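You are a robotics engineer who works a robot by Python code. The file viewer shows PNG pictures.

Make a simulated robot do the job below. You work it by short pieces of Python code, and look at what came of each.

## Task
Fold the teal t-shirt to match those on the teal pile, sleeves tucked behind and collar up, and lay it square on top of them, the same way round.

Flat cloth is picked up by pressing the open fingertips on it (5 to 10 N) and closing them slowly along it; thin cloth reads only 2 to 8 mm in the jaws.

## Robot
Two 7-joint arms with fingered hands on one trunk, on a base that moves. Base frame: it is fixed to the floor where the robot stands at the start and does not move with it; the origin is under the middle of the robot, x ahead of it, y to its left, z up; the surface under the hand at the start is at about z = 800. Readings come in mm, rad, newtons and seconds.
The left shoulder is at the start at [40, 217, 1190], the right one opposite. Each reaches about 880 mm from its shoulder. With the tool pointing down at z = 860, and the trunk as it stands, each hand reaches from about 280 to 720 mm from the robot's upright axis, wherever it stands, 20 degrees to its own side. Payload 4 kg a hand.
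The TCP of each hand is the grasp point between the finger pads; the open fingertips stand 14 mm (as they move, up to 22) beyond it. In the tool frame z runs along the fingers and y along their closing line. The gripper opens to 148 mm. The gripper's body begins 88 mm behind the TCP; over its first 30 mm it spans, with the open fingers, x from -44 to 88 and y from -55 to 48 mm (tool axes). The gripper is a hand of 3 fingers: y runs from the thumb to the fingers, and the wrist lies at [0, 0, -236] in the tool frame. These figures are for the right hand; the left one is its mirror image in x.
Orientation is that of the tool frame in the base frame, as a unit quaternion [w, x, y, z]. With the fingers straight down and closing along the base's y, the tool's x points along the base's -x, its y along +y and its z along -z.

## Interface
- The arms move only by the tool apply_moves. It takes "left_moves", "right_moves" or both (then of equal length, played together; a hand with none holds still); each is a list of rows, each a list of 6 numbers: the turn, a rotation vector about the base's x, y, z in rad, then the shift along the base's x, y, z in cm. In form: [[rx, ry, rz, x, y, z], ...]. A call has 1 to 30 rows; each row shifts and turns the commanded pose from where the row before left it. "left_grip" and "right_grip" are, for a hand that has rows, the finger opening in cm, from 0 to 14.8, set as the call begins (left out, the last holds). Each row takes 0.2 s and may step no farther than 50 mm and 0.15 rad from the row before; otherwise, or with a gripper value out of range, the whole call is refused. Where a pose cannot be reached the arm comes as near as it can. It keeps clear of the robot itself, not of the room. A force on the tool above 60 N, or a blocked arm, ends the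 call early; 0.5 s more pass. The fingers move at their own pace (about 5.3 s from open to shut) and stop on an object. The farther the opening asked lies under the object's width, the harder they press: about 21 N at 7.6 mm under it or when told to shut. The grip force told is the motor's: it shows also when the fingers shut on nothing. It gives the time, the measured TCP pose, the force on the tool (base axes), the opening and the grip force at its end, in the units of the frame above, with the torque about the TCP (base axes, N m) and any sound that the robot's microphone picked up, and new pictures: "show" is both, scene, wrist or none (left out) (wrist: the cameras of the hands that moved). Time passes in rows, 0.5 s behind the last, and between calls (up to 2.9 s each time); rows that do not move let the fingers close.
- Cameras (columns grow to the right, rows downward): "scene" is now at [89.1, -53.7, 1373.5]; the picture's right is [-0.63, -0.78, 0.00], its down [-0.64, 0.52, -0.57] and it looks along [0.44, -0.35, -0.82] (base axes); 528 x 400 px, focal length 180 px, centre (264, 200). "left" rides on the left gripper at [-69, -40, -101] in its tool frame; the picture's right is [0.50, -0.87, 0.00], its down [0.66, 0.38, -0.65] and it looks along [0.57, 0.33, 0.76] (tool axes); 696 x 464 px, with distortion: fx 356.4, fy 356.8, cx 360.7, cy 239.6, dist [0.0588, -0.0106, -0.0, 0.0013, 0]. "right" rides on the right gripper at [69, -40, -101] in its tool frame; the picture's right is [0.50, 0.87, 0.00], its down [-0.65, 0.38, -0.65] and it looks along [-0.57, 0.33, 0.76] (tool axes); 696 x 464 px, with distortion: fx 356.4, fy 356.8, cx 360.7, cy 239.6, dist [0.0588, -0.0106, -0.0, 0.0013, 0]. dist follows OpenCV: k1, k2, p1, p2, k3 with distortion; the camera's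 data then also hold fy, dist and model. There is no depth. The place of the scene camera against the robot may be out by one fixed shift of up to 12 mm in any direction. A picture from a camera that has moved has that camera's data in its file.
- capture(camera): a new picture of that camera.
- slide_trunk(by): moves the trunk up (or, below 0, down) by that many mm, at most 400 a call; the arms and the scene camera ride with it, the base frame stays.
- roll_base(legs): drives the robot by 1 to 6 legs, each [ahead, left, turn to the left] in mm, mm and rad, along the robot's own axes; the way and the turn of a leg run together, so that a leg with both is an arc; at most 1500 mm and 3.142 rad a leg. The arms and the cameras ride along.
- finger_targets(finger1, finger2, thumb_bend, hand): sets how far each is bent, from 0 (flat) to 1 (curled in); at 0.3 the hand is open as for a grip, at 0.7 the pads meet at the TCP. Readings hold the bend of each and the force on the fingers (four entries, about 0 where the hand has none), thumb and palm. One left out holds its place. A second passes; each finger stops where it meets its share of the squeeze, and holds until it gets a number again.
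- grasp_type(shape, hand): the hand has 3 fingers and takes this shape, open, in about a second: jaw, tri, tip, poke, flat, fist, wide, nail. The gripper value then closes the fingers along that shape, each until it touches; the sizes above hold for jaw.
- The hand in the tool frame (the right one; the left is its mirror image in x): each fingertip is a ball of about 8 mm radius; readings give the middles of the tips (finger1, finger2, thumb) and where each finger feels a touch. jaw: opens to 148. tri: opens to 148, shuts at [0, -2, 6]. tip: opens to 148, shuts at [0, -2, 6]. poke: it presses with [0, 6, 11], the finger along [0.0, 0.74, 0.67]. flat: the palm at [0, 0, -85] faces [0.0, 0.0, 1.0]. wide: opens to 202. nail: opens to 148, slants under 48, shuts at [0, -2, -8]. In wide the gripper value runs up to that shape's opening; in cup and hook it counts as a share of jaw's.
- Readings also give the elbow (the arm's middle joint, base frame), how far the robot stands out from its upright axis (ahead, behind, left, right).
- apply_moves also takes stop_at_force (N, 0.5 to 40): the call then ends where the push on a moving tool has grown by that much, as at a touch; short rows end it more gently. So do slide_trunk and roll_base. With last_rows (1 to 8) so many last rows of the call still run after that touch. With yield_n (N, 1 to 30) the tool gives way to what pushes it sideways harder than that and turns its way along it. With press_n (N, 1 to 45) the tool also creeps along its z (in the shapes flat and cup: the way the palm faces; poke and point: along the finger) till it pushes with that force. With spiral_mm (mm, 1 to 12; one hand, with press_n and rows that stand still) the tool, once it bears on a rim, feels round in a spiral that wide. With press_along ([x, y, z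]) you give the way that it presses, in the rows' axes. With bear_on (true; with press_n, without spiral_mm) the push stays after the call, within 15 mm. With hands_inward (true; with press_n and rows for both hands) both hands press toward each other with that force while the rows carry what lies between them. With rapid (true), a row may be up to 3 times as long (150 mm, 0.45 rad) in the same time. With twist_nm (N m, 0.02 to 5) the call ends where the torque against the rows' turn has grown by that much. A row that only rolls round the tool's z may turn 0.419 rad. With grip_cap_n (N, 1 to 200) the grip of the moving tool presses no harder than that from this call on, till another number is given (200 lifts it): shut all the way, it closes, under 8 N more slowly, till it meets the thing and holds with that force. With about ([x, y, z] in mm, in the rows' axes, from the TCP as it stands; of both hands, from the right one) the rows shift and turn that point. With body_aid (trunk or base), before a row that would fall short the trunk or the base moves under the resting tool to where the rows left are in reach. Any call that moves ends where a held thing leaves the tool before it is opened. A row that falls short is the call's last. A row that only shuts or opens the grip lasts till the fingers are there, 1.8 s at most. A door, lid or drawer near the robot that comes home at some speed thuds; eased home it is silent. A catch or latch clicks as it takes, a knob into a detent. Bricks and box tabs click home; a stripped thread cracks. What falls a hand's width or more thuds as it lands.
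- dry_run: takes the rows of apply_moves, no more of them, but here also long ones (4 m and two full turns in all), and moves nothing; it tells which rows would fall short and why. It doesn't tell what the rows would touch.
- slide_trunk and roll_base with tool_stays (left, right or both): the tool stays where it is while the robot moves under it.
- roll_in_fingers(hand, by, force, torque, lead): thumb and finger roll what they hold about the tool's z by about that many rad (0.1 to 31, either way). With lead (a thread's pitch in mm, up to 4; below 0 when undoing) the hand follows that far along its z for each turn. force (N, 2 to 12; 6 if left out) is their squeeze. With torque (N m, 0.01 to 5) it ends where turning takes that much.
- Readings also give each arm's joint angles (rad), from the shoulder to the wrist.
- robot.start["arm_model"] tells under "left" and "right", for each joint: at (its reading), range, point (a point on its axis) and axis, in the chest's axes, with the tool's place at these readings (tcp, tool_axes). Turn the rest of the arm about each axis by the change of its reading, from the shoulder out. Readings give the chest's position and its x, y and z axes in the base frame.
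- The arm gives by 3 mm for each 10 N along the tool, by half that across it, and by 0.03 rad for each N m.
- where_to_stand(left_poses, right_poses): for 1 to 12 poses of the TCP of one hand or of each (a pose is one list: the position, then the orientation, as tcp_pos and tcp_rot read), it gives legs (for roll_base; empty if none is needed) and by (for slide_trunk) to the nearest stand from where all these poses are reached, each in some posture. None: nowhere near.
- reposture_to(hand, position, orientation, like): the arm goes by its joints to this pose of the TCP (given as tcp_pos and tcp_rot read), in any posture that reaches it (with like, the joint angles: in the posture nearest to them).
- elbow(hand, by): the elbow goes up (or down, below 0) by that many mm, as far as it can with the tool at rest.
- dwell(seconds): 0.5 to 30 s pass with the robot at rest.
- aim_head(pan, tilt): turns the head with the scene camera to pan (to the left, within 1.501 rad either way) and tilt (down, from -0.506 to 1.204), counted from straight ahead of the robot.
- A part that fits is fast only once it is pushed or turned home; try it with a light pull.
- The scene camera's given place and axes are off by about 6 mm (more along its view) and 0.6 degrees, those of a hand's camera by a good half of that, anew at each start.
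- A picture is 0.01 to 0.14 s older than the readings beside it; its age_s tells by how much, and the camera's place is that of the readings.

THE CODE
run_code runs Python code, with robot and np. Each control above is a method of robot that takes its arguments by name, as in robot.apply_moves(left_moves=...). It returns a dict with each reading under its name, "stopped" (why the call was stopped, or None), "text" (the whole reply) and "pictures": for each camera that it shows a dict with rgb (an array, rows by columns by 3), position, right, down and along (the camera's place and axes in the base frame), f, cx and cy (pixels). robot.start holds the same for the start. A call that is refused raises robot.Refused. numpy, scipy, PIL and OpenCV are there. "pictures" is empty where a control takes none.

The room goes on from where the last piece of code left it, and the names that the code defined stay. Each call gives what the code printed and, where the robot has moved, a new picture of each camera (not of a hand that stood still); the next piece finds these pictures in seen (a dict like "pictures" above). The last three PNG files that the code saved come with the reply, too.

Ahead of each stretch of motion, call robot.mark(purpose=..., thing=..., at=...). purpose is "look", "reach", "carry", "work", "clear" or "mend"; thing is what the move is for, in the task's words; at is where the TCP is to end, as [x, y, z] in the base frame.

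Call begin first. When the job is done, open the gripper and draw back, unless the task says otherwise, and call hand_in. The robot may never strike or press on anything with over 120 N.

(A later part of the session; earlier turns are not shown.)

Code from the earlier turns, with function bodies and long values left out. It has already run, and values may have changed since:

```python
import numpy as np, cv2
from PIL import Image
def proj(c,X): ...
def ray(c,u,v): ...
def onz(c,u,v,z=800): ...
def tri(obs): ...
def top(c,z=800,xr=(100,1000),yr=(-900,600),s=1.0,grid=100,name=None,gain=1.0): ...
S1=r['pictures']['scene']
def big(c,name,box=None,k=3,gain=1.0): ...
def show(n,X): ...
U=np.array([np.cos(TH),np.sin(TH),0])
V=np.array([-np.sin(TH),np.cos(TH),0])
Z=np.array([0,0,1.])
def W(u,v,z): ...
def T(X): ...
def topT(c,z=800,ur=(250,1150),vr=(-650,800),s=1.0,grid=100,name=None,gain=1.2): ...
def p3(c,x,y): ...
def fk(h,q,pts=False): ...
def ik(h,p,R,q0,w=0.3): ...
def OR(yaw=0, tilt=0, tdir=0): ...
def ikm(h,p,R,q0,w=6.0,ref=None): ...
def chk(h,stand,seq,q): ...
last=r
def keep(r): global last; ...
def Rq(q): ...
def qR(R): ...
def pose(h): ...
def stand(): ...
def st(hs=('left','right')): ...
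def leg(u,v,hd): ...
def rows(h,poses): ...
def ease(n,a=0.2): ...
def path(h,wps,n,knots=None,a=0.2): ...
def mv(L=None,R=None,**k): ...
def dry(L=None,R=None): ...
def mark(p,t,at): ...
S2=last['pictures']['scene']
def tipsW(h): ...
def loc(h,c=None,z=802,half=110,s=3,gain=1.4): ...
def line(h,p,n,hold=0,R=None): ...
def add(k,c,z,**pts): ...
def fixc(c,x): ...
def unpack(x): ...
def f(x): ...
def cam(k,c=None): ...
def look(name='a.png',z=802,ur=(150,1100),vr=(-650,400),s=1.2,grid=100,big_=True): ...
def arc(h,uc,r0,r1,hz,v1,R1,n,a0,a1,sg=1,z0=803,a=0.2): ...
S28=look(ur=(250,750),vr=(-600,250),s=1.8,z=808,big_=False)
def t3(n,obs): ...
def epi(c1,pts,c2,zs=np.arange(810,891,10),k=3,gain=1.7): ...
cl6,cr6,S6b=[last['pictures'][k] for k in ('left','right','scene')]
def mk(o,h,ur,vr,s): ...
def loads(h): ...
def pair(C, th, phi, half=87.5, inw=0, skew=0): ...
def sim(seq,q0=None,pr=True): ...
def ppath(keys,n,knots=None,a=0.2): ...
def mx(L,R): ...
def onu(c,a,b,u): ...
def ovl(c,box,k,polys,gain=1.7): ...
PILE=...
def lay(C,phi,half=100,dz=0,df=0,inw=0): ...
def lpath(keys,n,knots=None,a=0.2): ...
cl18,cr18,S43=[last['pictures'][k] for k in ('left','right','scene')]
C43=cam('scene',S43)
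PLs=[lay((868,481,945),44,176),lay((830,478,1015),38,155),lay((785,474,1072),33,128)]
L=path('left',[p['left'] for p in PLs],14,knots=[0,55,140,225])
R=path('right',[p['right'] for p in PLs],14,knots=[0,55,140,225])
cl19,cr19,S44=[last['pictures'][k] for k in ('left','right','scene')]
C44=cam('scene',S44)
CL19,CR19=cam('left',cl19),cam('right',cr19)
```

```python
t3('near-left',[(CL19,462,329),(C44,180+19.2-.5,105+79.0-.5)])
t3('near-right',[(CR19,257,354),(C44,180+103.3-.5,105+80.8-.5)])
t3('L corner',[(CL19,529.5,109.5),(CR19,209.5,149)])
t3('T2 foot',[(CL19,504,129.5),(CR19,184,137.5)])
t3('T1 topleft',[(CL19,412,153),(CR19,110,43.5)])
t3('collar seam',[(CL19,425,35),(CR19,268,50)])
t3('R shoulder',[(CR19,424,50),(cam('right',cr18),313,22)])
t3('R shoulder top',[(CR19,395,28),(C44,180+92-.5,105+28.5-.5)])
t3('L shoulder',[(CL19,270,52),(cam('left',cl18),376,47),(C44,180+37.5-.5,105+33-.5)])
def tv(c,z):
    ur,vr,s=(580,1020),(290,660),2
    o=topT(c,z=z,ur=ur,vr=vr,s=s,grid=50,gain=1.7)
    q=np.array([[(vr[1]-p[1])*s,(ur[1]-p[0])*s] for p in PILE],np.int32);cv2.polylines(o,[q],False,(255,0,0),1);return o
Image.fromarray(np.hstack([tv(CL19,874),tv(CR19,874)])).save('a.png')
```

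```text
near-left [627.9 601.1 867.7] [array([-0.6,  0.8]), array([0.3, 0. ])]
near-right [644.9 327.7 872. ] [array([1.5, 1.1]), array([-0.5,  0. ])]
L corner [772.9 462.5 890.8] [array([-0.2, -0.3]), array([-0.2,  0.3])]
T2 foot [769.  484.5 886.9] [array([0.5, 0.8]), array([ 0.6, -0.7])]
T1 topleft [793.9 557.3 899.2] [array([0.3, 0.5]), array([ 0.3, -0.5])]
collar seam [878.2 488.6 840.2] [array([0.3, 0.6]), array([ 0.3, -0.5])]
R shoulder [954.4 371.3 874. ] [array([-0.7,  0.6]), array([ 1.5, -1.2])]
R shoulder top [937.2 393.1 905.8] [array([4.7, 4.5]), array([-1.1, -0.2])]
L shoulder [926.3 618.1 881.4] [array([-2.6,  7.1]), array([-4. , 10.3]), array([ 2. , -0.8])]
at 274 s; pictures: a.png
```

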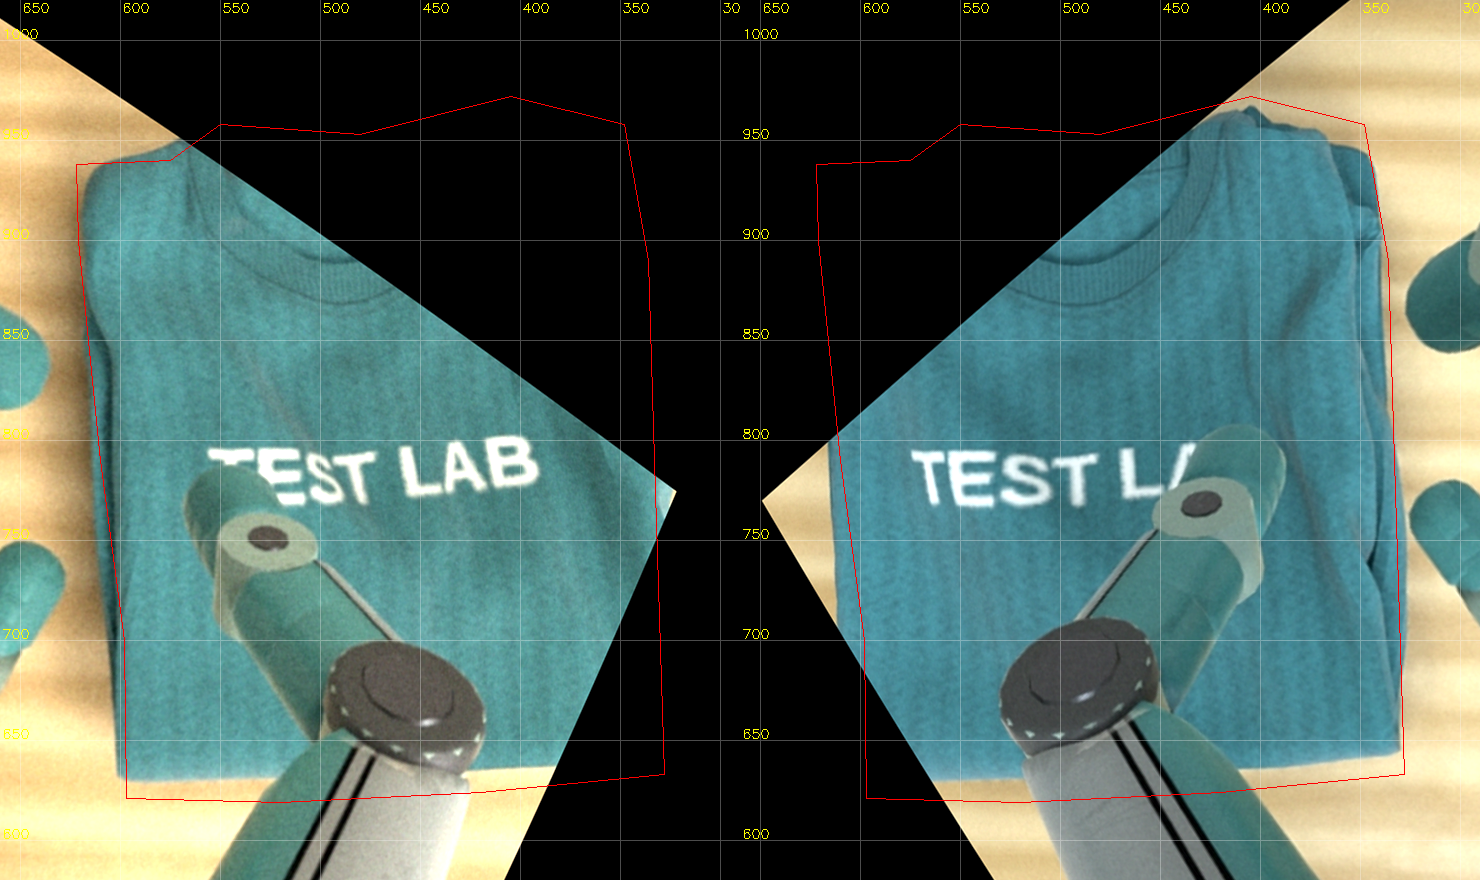

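```python
def avg(k,n=6):
    cs_=[robot.capture(camera=k)['pictures'][k] for _ in range(n)];c=dict(cs_[-1]);c['rgb']=np.mean([x['rgb'].astype(np.float32) for x in cs_],0).astype(np.float32);return cam(k,c)
AL,AR,AS=avg('left'),avg('right'),avg('scene')
def warp(c,z,ur,vr,s):
    us=np.arange(ur[1],ur[0],-1/s);vs=np.arange(vr[1],vr[0],-1/s);Vv,Uu=np.meshgrid(vs,us)
    uv=np.nan_to_num(proj(c,Uu[...,None]*U+Vv[...,None]*V+z*Z),nan=-100).astype(np.float32)
    g=np.log(c['rgb'][...,1]+5);return cv2.remap(g,uv[...,0],uv[...,1],cv2.INTER_CUBIC,borderValue=float('nan'))
def hmap(A,B,zs,ur=(600,1000),vr=(310,640),s=1,w=11):
    sc=[]
    for z in zs:
        a,b=warp(A,z,ur,vr,s),warp(B,z,ur,vr,s);m=np.isfinite(a)&np.isfinite(b);a=np.nan_to_num(a,nan=4);b=np.nan_to_num(b,nan=4)
        G=lambda x,sg:cv2.GaussianBlur(x,(0,0),sg)
        a=np.clip(G(a,0.9)-G(a,3.5),-.04,.04);b=np.clip(G(b,0.9)-G(b,3.5),-.04,.04)
        sc.append(G(a*b*m,w)/np.sqrt(G(a*a,w)*G(b*b,w)+1e-12))
    sc=np.array(sc);return zs[sc.argmax(0)],sc.max(0)
zs=np.arange(846,925,1.5);Hh,Sc=hmap(AL,AR,zs)
col=cv2.applyColorMap(np.clip((Hh-846)/70*255,0,255).astype(np.uint8),cv2.COLORMAP_JET)[...,::-1].copy();col[Sc<0.3]=0
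col=cv2.resize(col,None,fx=3,fy=3,interpolation=cv2.INTER_NEAREST)
for u in range(650,960,30):
    for v in range(350,620,30):
        i,j=1000-u,640-v
        if Sc[i,j]>0.3: cv2.putText(col,'%d'%Hh[i,j],(j*3-15,i*3),0,0.5,(255,255,255),1)
for u in range(650,1000,50): cv2.putText(col,str(u),(2,(1000-u)*3),0,0.5,(255,255,0),1)
for v in range(350,640,50): cv2.putText(col,str(v),((640-v)*3,14),0,0.5,(255,255,0),1)
Image.fromarray(col).save('a.png')
big(AS,'s.png',box=(185,120,300,212),k=12,gain=1.9)
```

```text
at 274 s; pictures: a.png, s.png
```

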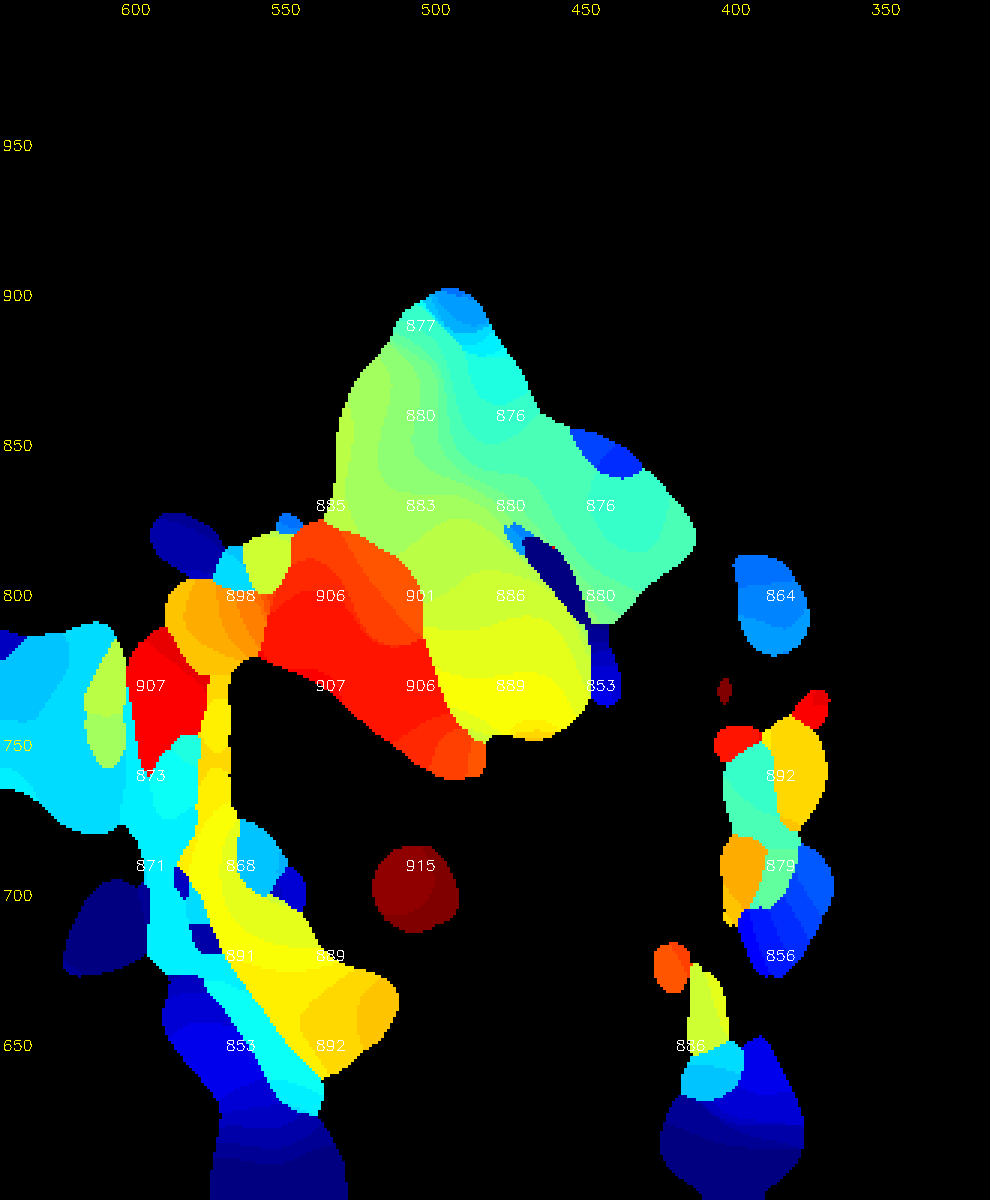

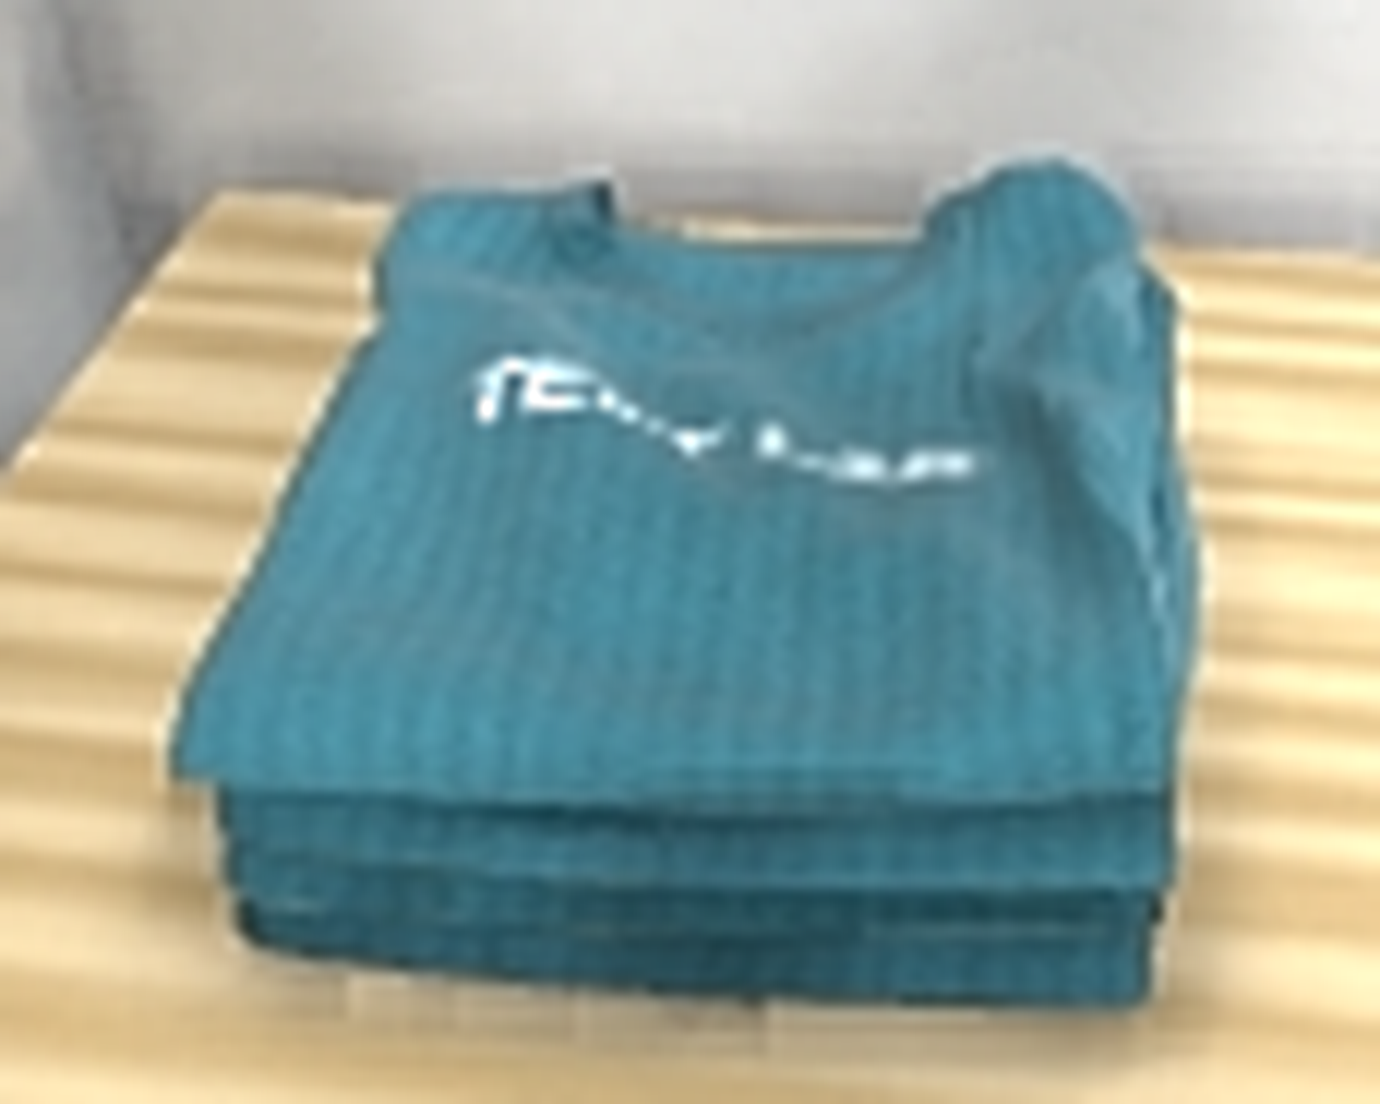

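```python
def side(c,box,k,gain):
    polys=[]
    for z,colr in ((800,(255,255,255)),(846,(255,0,0)),(865,(255,255,0))):
        polys.append(([(630,328,z),(790,333,z),(890,336,z),(958,348,z)],colr))
    return ovl(c,np.array(box),k,polys,gain)
A=side(cam('left',cl6),(0,0,110,190),6,2.0);B=side(cam('right',cr6),(500,170,600,260),9,2.0)
Image.fromarray(A).save('a.png');Image.fromarray(B).save('b.png')
C1,C28,C2=cam('scene',S1),cam('scene',S28),cam('scene',S2)
o=[np.hstack([topT(c,z=z,ur=(740,840),vr=(370,590),s=2.5,grid=50,gain=1.6) for c in (C1,C28,C2)]) for z in (846,865)]
Image.fromarray(np.vstack(o)).save('c.png')
```

```text
at 274 s; pictures: a.png, b.png, c.png
```

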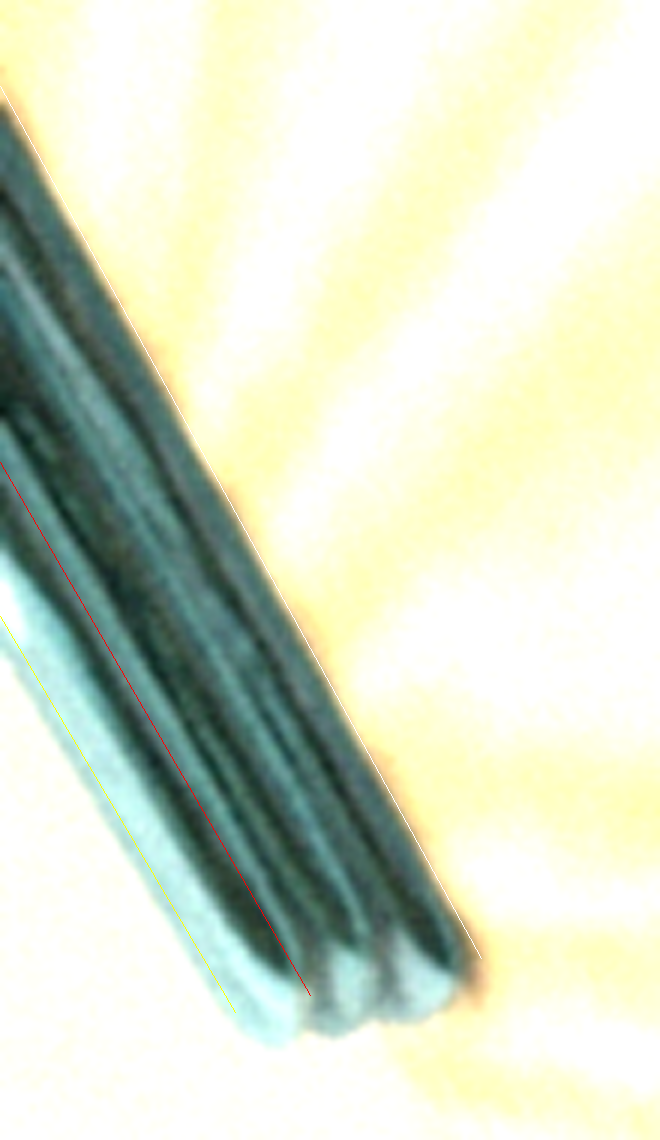

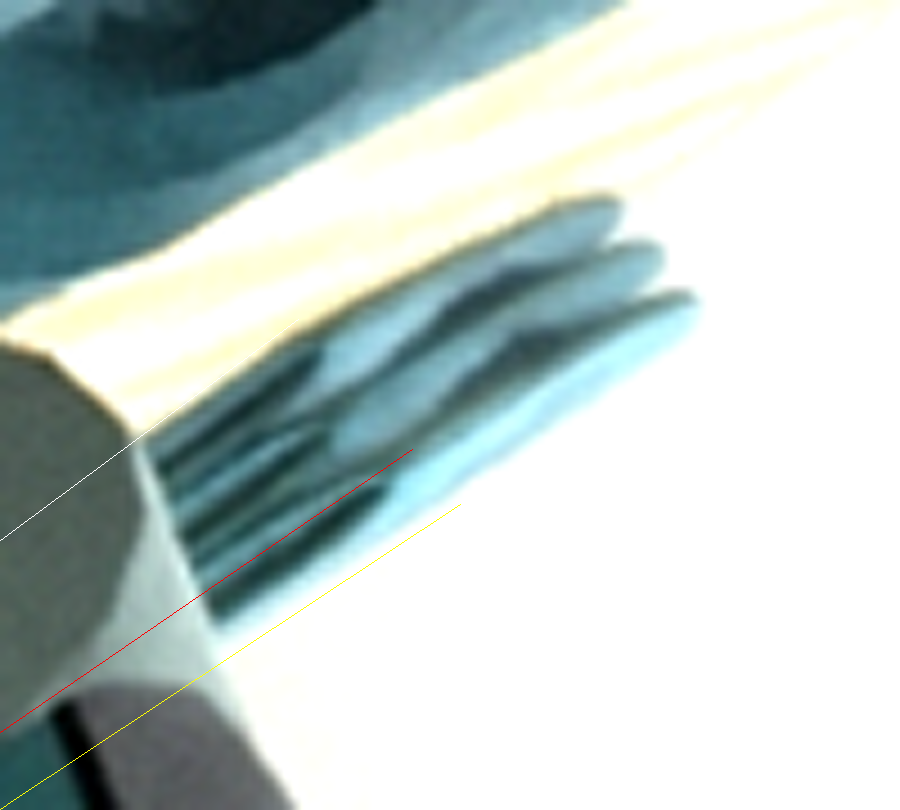

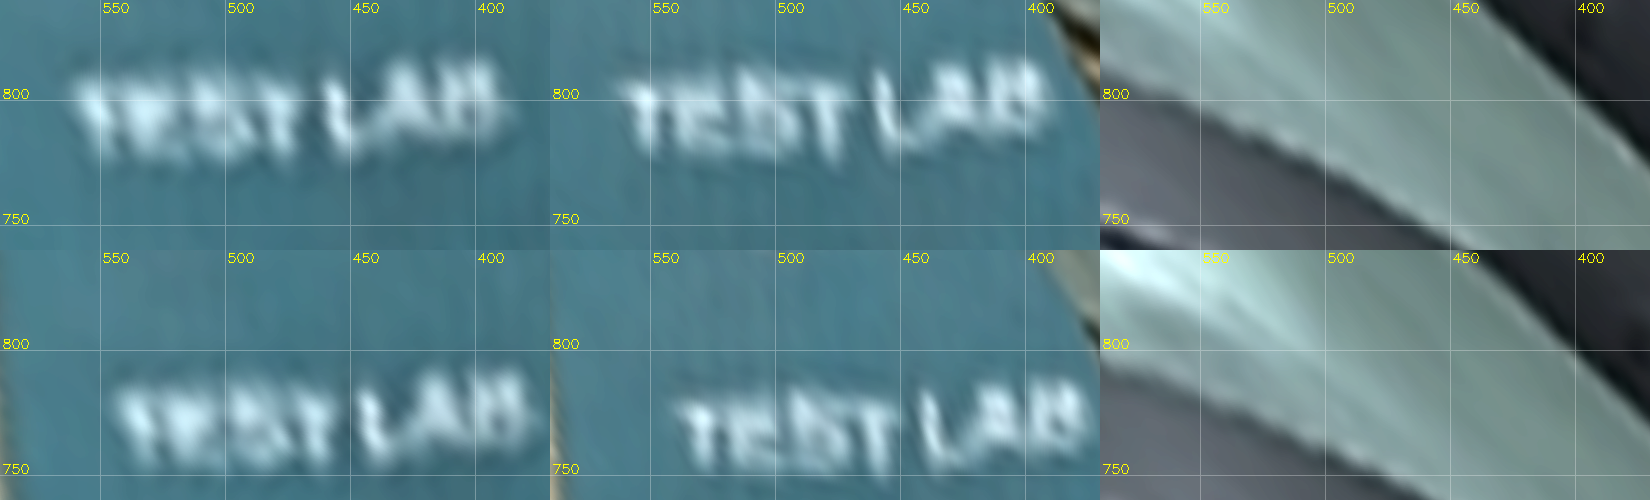

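```python
RLp=lay((0,0,0),12,100,0,0,-13)['left'][1];RRp=lay((0,0,0),52,100,0,0,0)['right'][1]
L=path('left',[((776,560,985),lay((0,0,0),18,100,0,0,-9)['left'][1]),((772,538,930),RLp)],12,knots=[0,8,12])
R=path('right',[((885,388,990),lay((0,0,0),47,100)['right'][1]),((910,398,940),RRp)],12,knots=[0,8,12]);mx(L,R)
dry(L+[((772,538,885),RLp)],R+[((910,398,900),RRp)])
for h,P,tp in (('left',L,[[-40,23,6],[40,23,6],[0,-46,6]]),('right',R,last['right_fingertips'])):
    print(h,[np.round(P[-1][0]+np.array([x@U,x@V,x[2]])).tolist() for x in np.array(tp)@P[-1][1].T])
q=chk('left',stand(),[L[5],L[-1]],np.array(last['left_joint angles']));q=chk('right',stand(),[R[-1]],np.array(last['right_joint angles']))
```

```text
max row [0.046, 1.79, 0.036, 2.11]
every row is in reach
left fingertips at the last pose, as now bent (base frame): [[922.0, 303.0, 882.0], [874.0, 316.0, 876.0], [886.0, 268.0, 880.0]]
right fingertips at the last pose, as now bent (base frame): [[1005.0, 106.0, 914.0], [975.0, 112.0, 874.0], [991.0, 152.0, 901.0]]
left [[812.0, 561.0, 929.0], [733.0, 560.0, 918.0], [773.0, 492.0, 925.0]]
right [[933.0, 388.0, 954.0], [903.0, 384.0, 913.0], [908.0, 428.0, 941.0]]
left [ 776.5466476   570.67896928 1009.10830479] [ 1.91  0.28 -1.74  0.63 -1.84  1.77 -1.86] err 0.1 elbow [ 439.  645. 1164.]
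left [772. 538. 930.] [ 1.77  0.03 -1.79  0.25 -1.93  1.92 -2.03] err 1.0 elbow [ 465.  555. 1116.]
right [910. 398. 940.] [ 1.64 -0.05 -1.7   0.52 -1.93  0.79 -1.2 ] err 0.1 elbow [ 492.  188. 1075.]
at 274 s; pictures: scene
```

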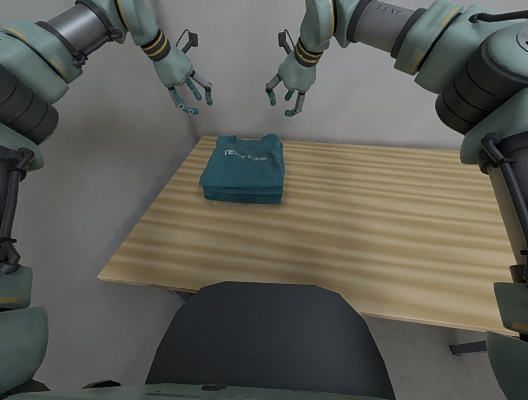

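```python
mark('work','teal t-shirt',(766,538,885))
RLp=lay((0,0,0),14,100,0,0,-13)['left'][1]
L=path('left',[((770,556,985),lay((0,0,0),19,100,0,0,-9)['left'][1]),((766,538,935),RLp),((766,538,896),RLp)],16,knots=[0,7,11,15])
R=path('right',[((888,389,990),lay((0,0,0),48,100)['right'][1]),((910,398,948),RRp),((910,398,910),RRp)],16,knots=[0,7,11,15]);mx(L,R)
mv(L,R,left_grip=7.4,right_grip=4.2);st()
robot.apply_moves
r=keep(robot.apply_moves(left_moves=[[0]*6]*4,right_moves=[[0]*6]*4,press_n=4,press_along=[0,0,-1],show='both'));st()
big(last['pictures']['scene'],'p.png',box=(170,90,310,212),k=9,gain=1.8)
mark('clear','teal t-shirt',(766,545,965))
pl,pr=pose('left')[0],pose('right')[0]
L=path('left',[((766,538,925),None),((766,548,975),lay((0,0,0),20,100,0,0,-9)['left'][1])],8,knots=[0,4,8])
R=path('right',[((910,398,938),None),((890,388,985),lay((0,0,0),48,100)['right'][1])],8,knots=[0,4,8])
mv(L,R,show='both');st()
AS2=avg('scene',4)
big(AS2,'s.png',box=(185,120,300,212),k=12,gain=1.9)
```

```text
max row [0.047, 1.6, 0.041, 2.32]
t 278.1 stopped None stand [  83.8  328.4    3.8 1049.2]
left [766.3 537.2 896.7] F [-0.3, -0.3, 0.6] gap 73.6 grip 0.1 q [ 1.78  0.26 -1.8   0.8  -1.88  1.71 -1.64] elb [ 458.  634. 1120.]
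   tips [[-39.2, 21.5, 5.8], [38.8, 22.3, 5.7], [0.0, -45.5, 5.9]] ff [0.0, 0.1, 0.0, 0.1, 0.1, 0.0]
right [911.  397.1 909.7] F [1.1, 1.6, 1.2] gap 41.6 grip 0.0 q [ 1.63  0.01 -1.74  0.67 -2.04  0.75 -1.01] elb [ 501.  163. 1066.]
   tips [[24.6, 13.7, 5.8], [-25.1, 14.4, 7.1], [0.5, -29.3, 6.9]] ff [0.1, 0.1, 0.1, 0.0, 0.0, 0.0]
t 279.5 stopped None stand [  83.8  328.4    3.8 1049.3]
left [766.3 538.1 892.6] F [-0.2, -0.7, 1.2] gap 73.8 grip 0.0 q [ 1.78  0.26 -1.8   0.8  -1.88  1.71 -1.64] elb [ 457.  635. 1117.]
   tips [[-39.2, 21.5, 5.8], [38.8, 22.3, 5.7], [0.0, -45.5, 5.9]] ff [0.0, 0.0, 0.1, 0.2, 0.1, 0.1]
right [911.2 397.2 907.7] F [1.1, 1.4, 1.9] gap 41.3 grip 0.1 q [ 1.62  0.   -1.74  0.66 -2.04  0.75 -1.02] elb [ 502.  165. 1064.]
   tips [[24.6, 13.7, 5.8], [-25.1, 14.4, 7.1], [0.5, -29.3, 6.9]] ff [0.0, 0.1, 0.1, 0.0, 0.0, 0.0]
t 282.6 stopped None stand [  83.8  328.4    3.8 1049.2]
left [765.8 548.2 975. ] F [-1.0, -0.3, 0.3] gap 73.9 grip 0.2 q [ 1.9   0.35 -1.76  0.89 -1.86  1.71 -1.63] elb [ 438.  664. 1159.]
   tips [[-39.2, 21.5, 5.8], [39.1, 22.9, 5.6], [0.0, -45.5, 5.9]] ff [0.0, 0.1, 0.1, 0.0, 0.0, 0.0]
right [888.8 388.6 984.7] F [0.7, 1.5, -1.0] gap 41.1 grip 0.0 q [ 1.78  0.06 -1.73  0.77 -1.96  0.95 -1.09] elb [ 498.  143. 1120.]
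   tips [[24.6, 13.7, 5.8], [-24.3, 15.0, 5.9], [0.5, -29.3, 6.9]] ff [0.1, 0.0, 0.1, 0.1, 0.0, 0.0]
at 283 s; pictures: scene, right, left, p.png, s.png
```

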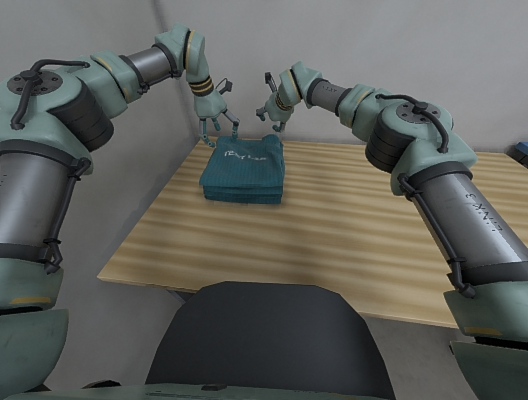

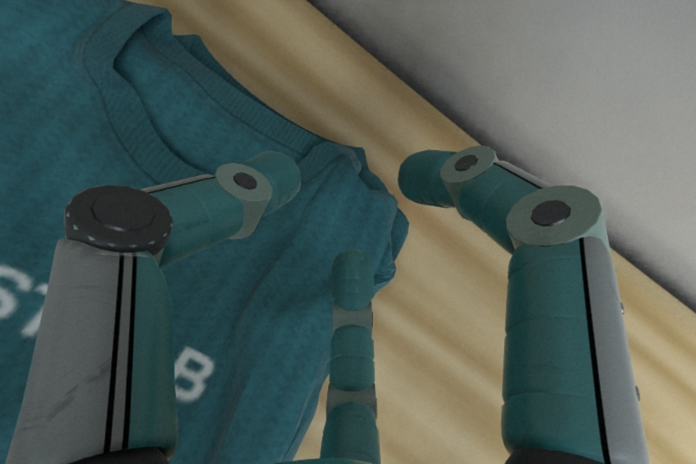

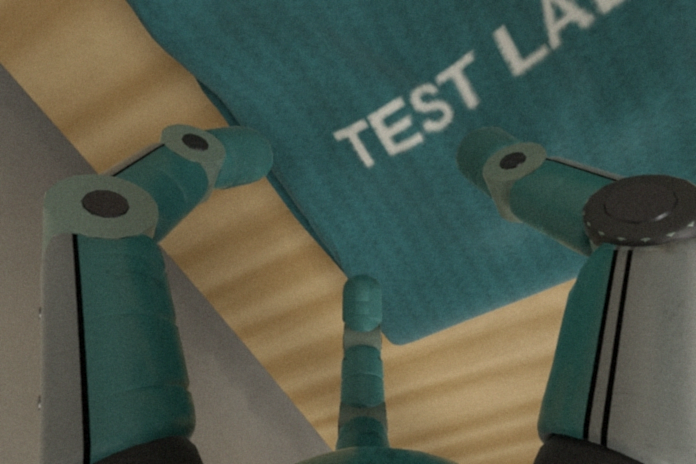

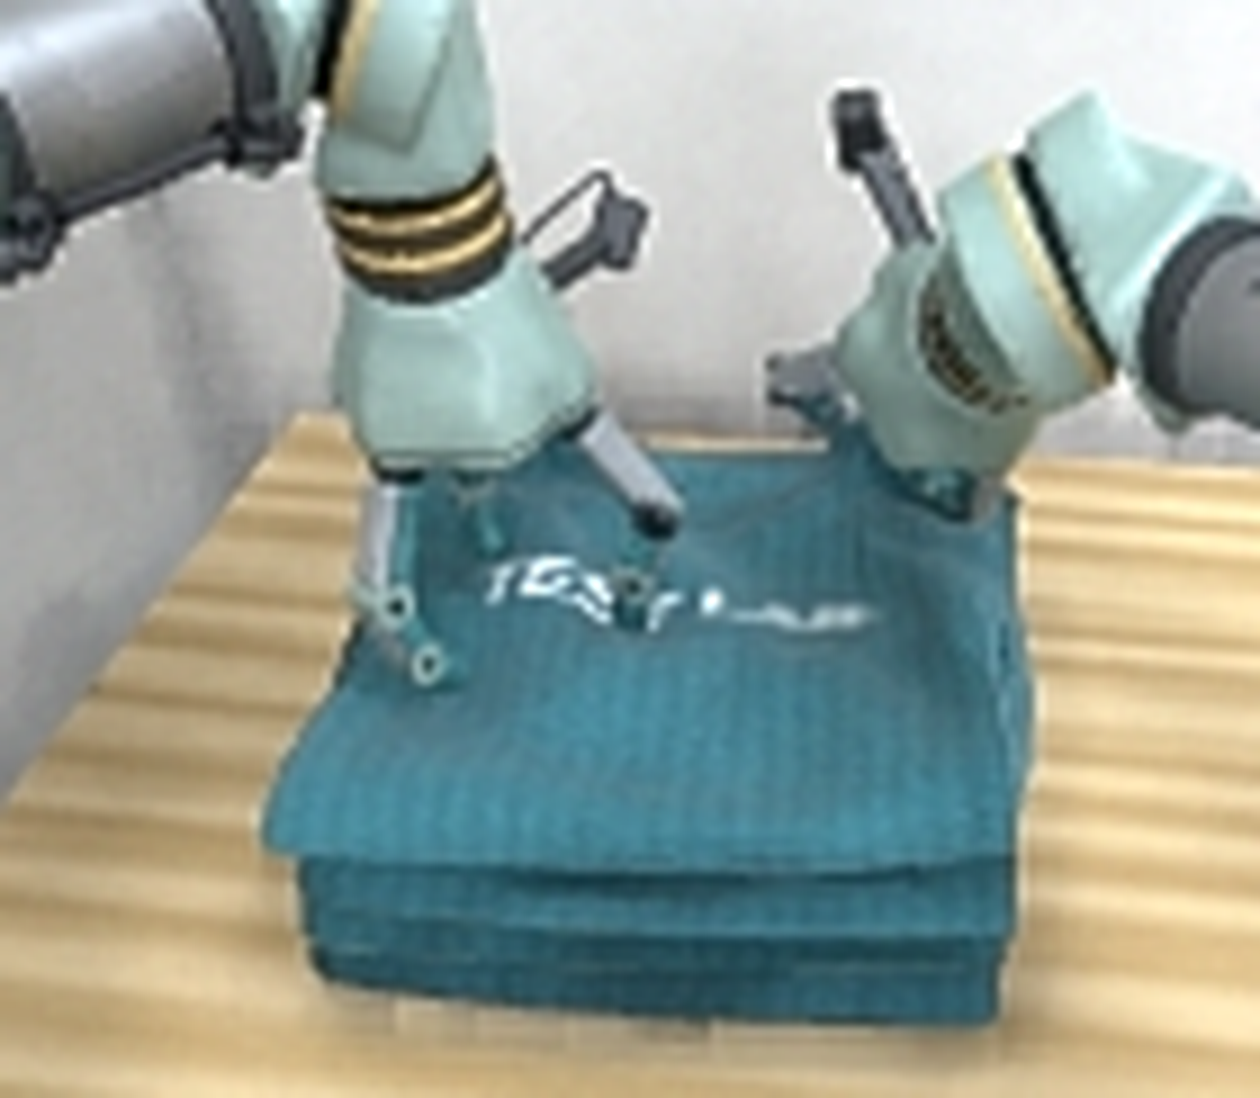

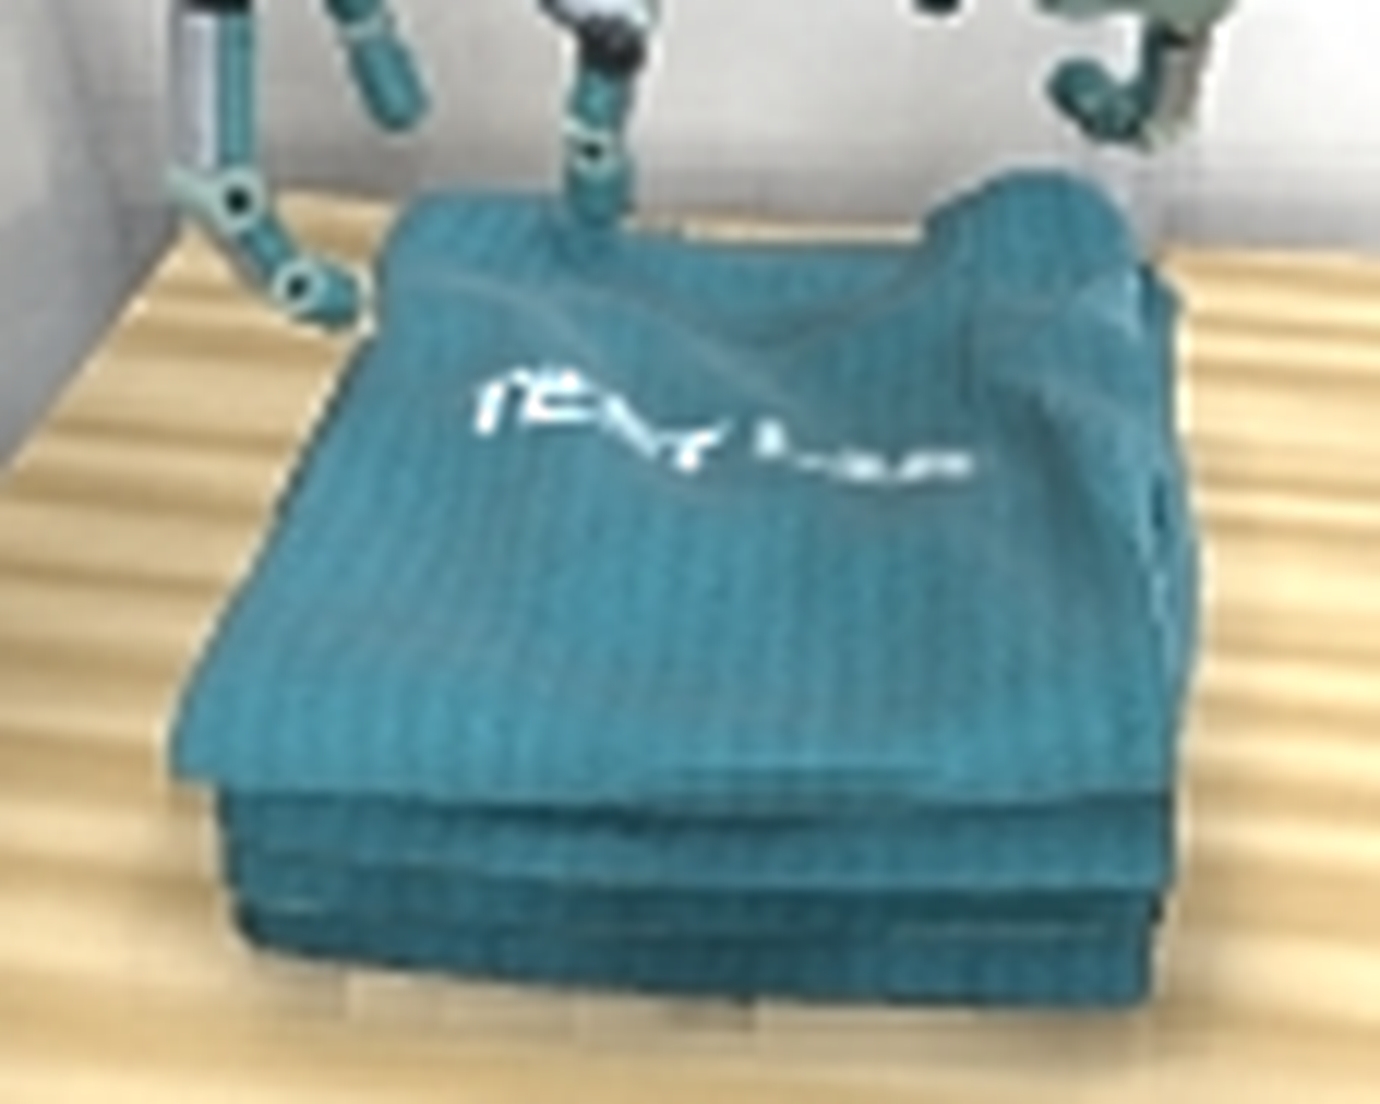

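```python
AL2,AR2=avg('left',5),avg('right',5)
big(AR2,'r.png',box=(40,0,460,330),k=3.3,gain=2.1)
Hh2,Sc2=hmap(AL2,AS2 if False else AR2,zs)
t3('T1 topleft',[(AL2,334,134),(AS2,185+472/12-.5,120+385/12-.5)])
t3('T2 foot',[(AL2,475,107),(AR2,26,337)])
for u,v in [(780,520),(780,500),(780,480),(800,500),(820,500),(800,470),(850,500)]: print((u,v),Hh2[1000-u,640-v],round(float(Sc2[1000-u,640-v]),2),'was',Hh[1000-u,640-v])
Image.fromarray(np.hstack([tv(AR2,880),tv(AS2,880)])).save('a.png')
```

```text
T1 topleft [793.3 558.  890.7] [array([-0.5,  0.5]), array([ 0.1, -0. ])]
T2 foot [767.7 484.4 884.4] [array([0. , 0.1]), array([ 0. , -0.1])]
(780, 520) 886.5 0.14 was 906.0
(780, 500) 886.5 0.5 was 906.0
(780, 480) 886.5 0.44 was 888.0
(800, 500) 886.5 0.39 was 901.5
(820, 500) 904.5 0.19 was 885.0
(800, 470) 922.5 0.2 was 886.5
(850, 500) 903.0 0.04 was 880.5
at 283 s; pictures: r.png, a.png
```

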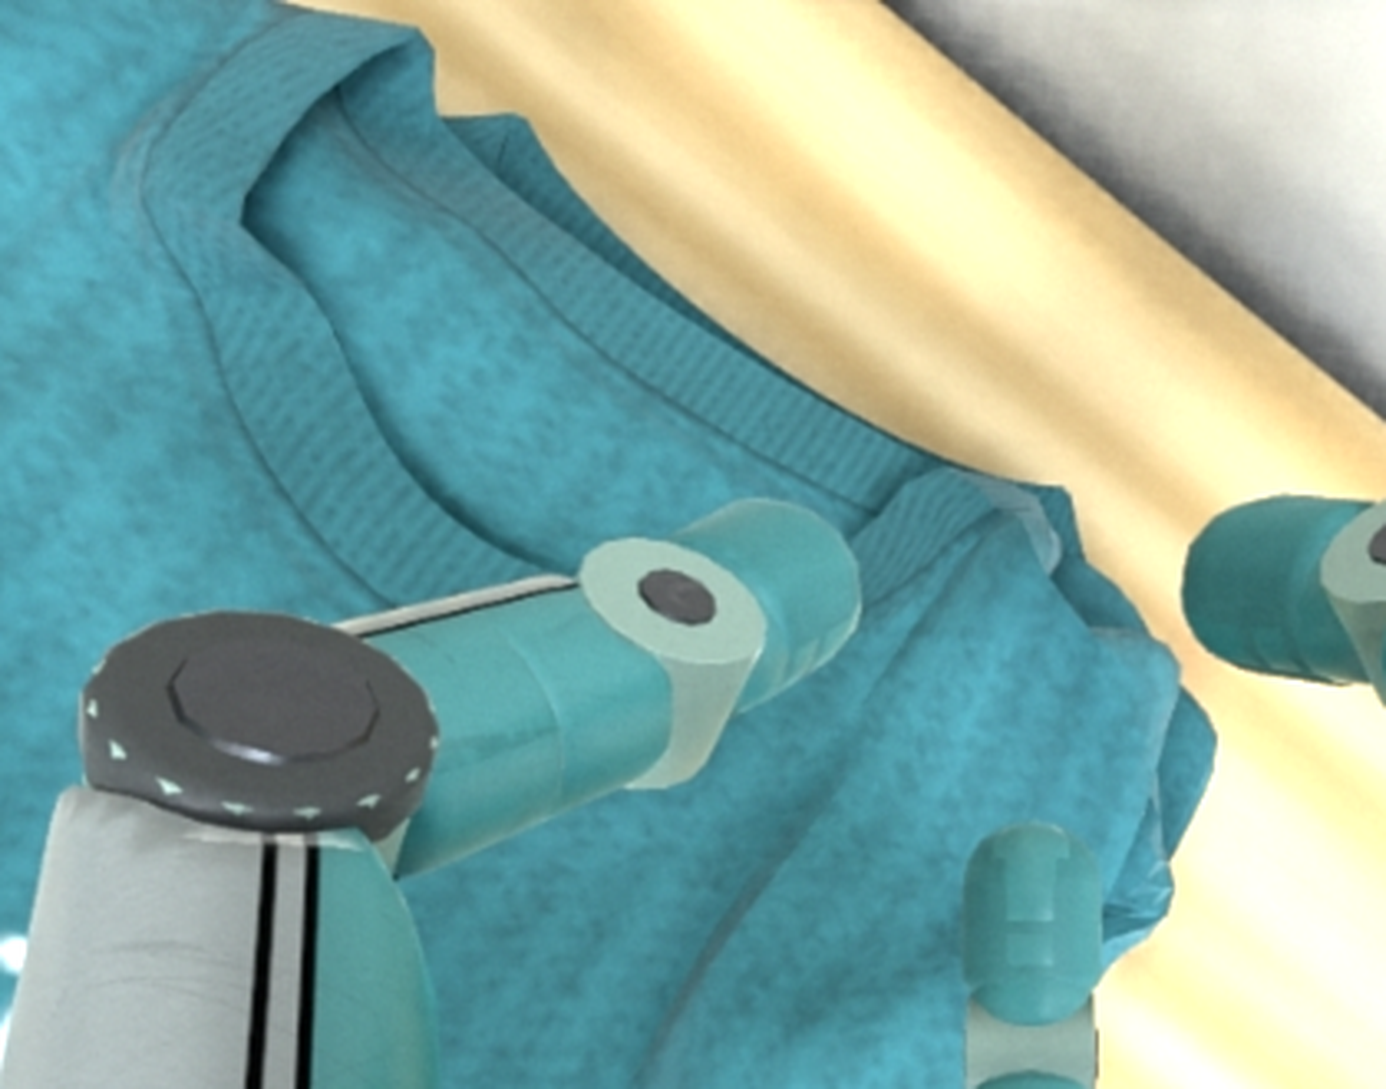

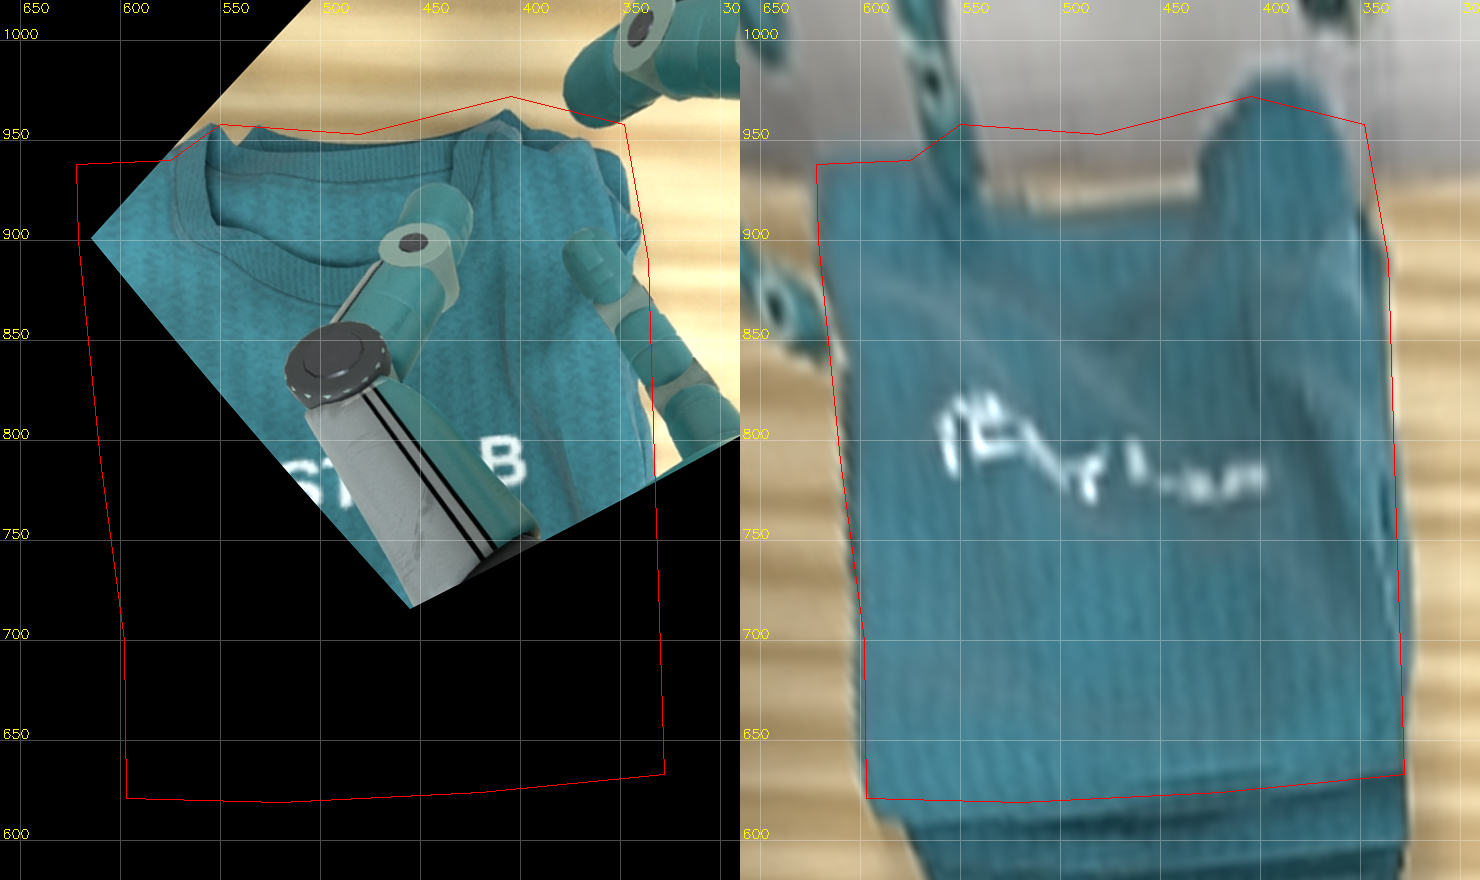

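```python
mark('clear','teal t-shirt',(733,582,1105))
P=lay((740,467,1105),27,115)
L=path('left',[P['left']],10);R=path('right',[P['right']],10);mx(L,R)
q=chk('left',stand(),[L[4],L[-1]],np.array(last['left_joint angles']))
mv(L,R,left_grip=8.0,right_grip=8.0,show='both');st();print(last['stands out'])
FL_,FR_,FS_=avg('left',3),avg('right',3),avg('scene',3)
big(FS_,'s.png',k=3,gain=1.3)
Image.fromarray(np.hstack([tv(FL_,878),tv(FR_,878)])).save('a.png')
```

```text
max row [0.024, 1.65, 0.044, 2.26]
left [ 749.41192714  564.98575946 1040.        ] [ 1.97  0.4  -1.72  0.89 -1.82  1.74 -1.71] err 0.1 elbow [ 417.  686. 1183.]
left [ 732.97941795  581.78550182 1105.        ] [ 2.06  0.47 -1.68  0.89 -1.79  1.79 -1.79] err 0.1 elbow [ 395.  706. 1208.]
t 285.2 stopped None stand [  83.8  328.4    3.8 1049.2]
left [ 733.6  582.1 1104.8] F [-0.4, -0.4, 0.6] gap 79.5 grip 0.1 q [ 2.09  0.5  -1.68  0.95 -1.78  1.79 -1.77] elb [ 392.  711. 1212.]
   tips [[-43.3, 23.3, 5.8], [42.1, 23.7, 5.7], [0.4, -48.1, 6.3]] ff [0.0, 0.1, 0.1, 0.1, 0.0, 0.0]
right [ 746.4  352.1 1105.1] F [0.7, 0.9, -0.5] gap 79.4 grip 0.0 q [ 2.11  0.2  -1.73  1.02 -1.71  1.54 -1.24] elb [ 455.   89. 1233.]
   tips [[40.9, 23.8, 5.8], [-40.8, 24.2, 5.5], [-0.3, -47.3, 5.7]] ff [0.0, 0.0, 0.0, 0.0, 0.0, 0.0]
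[730.0, 280.0, 430.0, 330.0]
at 285 s; pictures: scene, right, left, s.png, a.png
```

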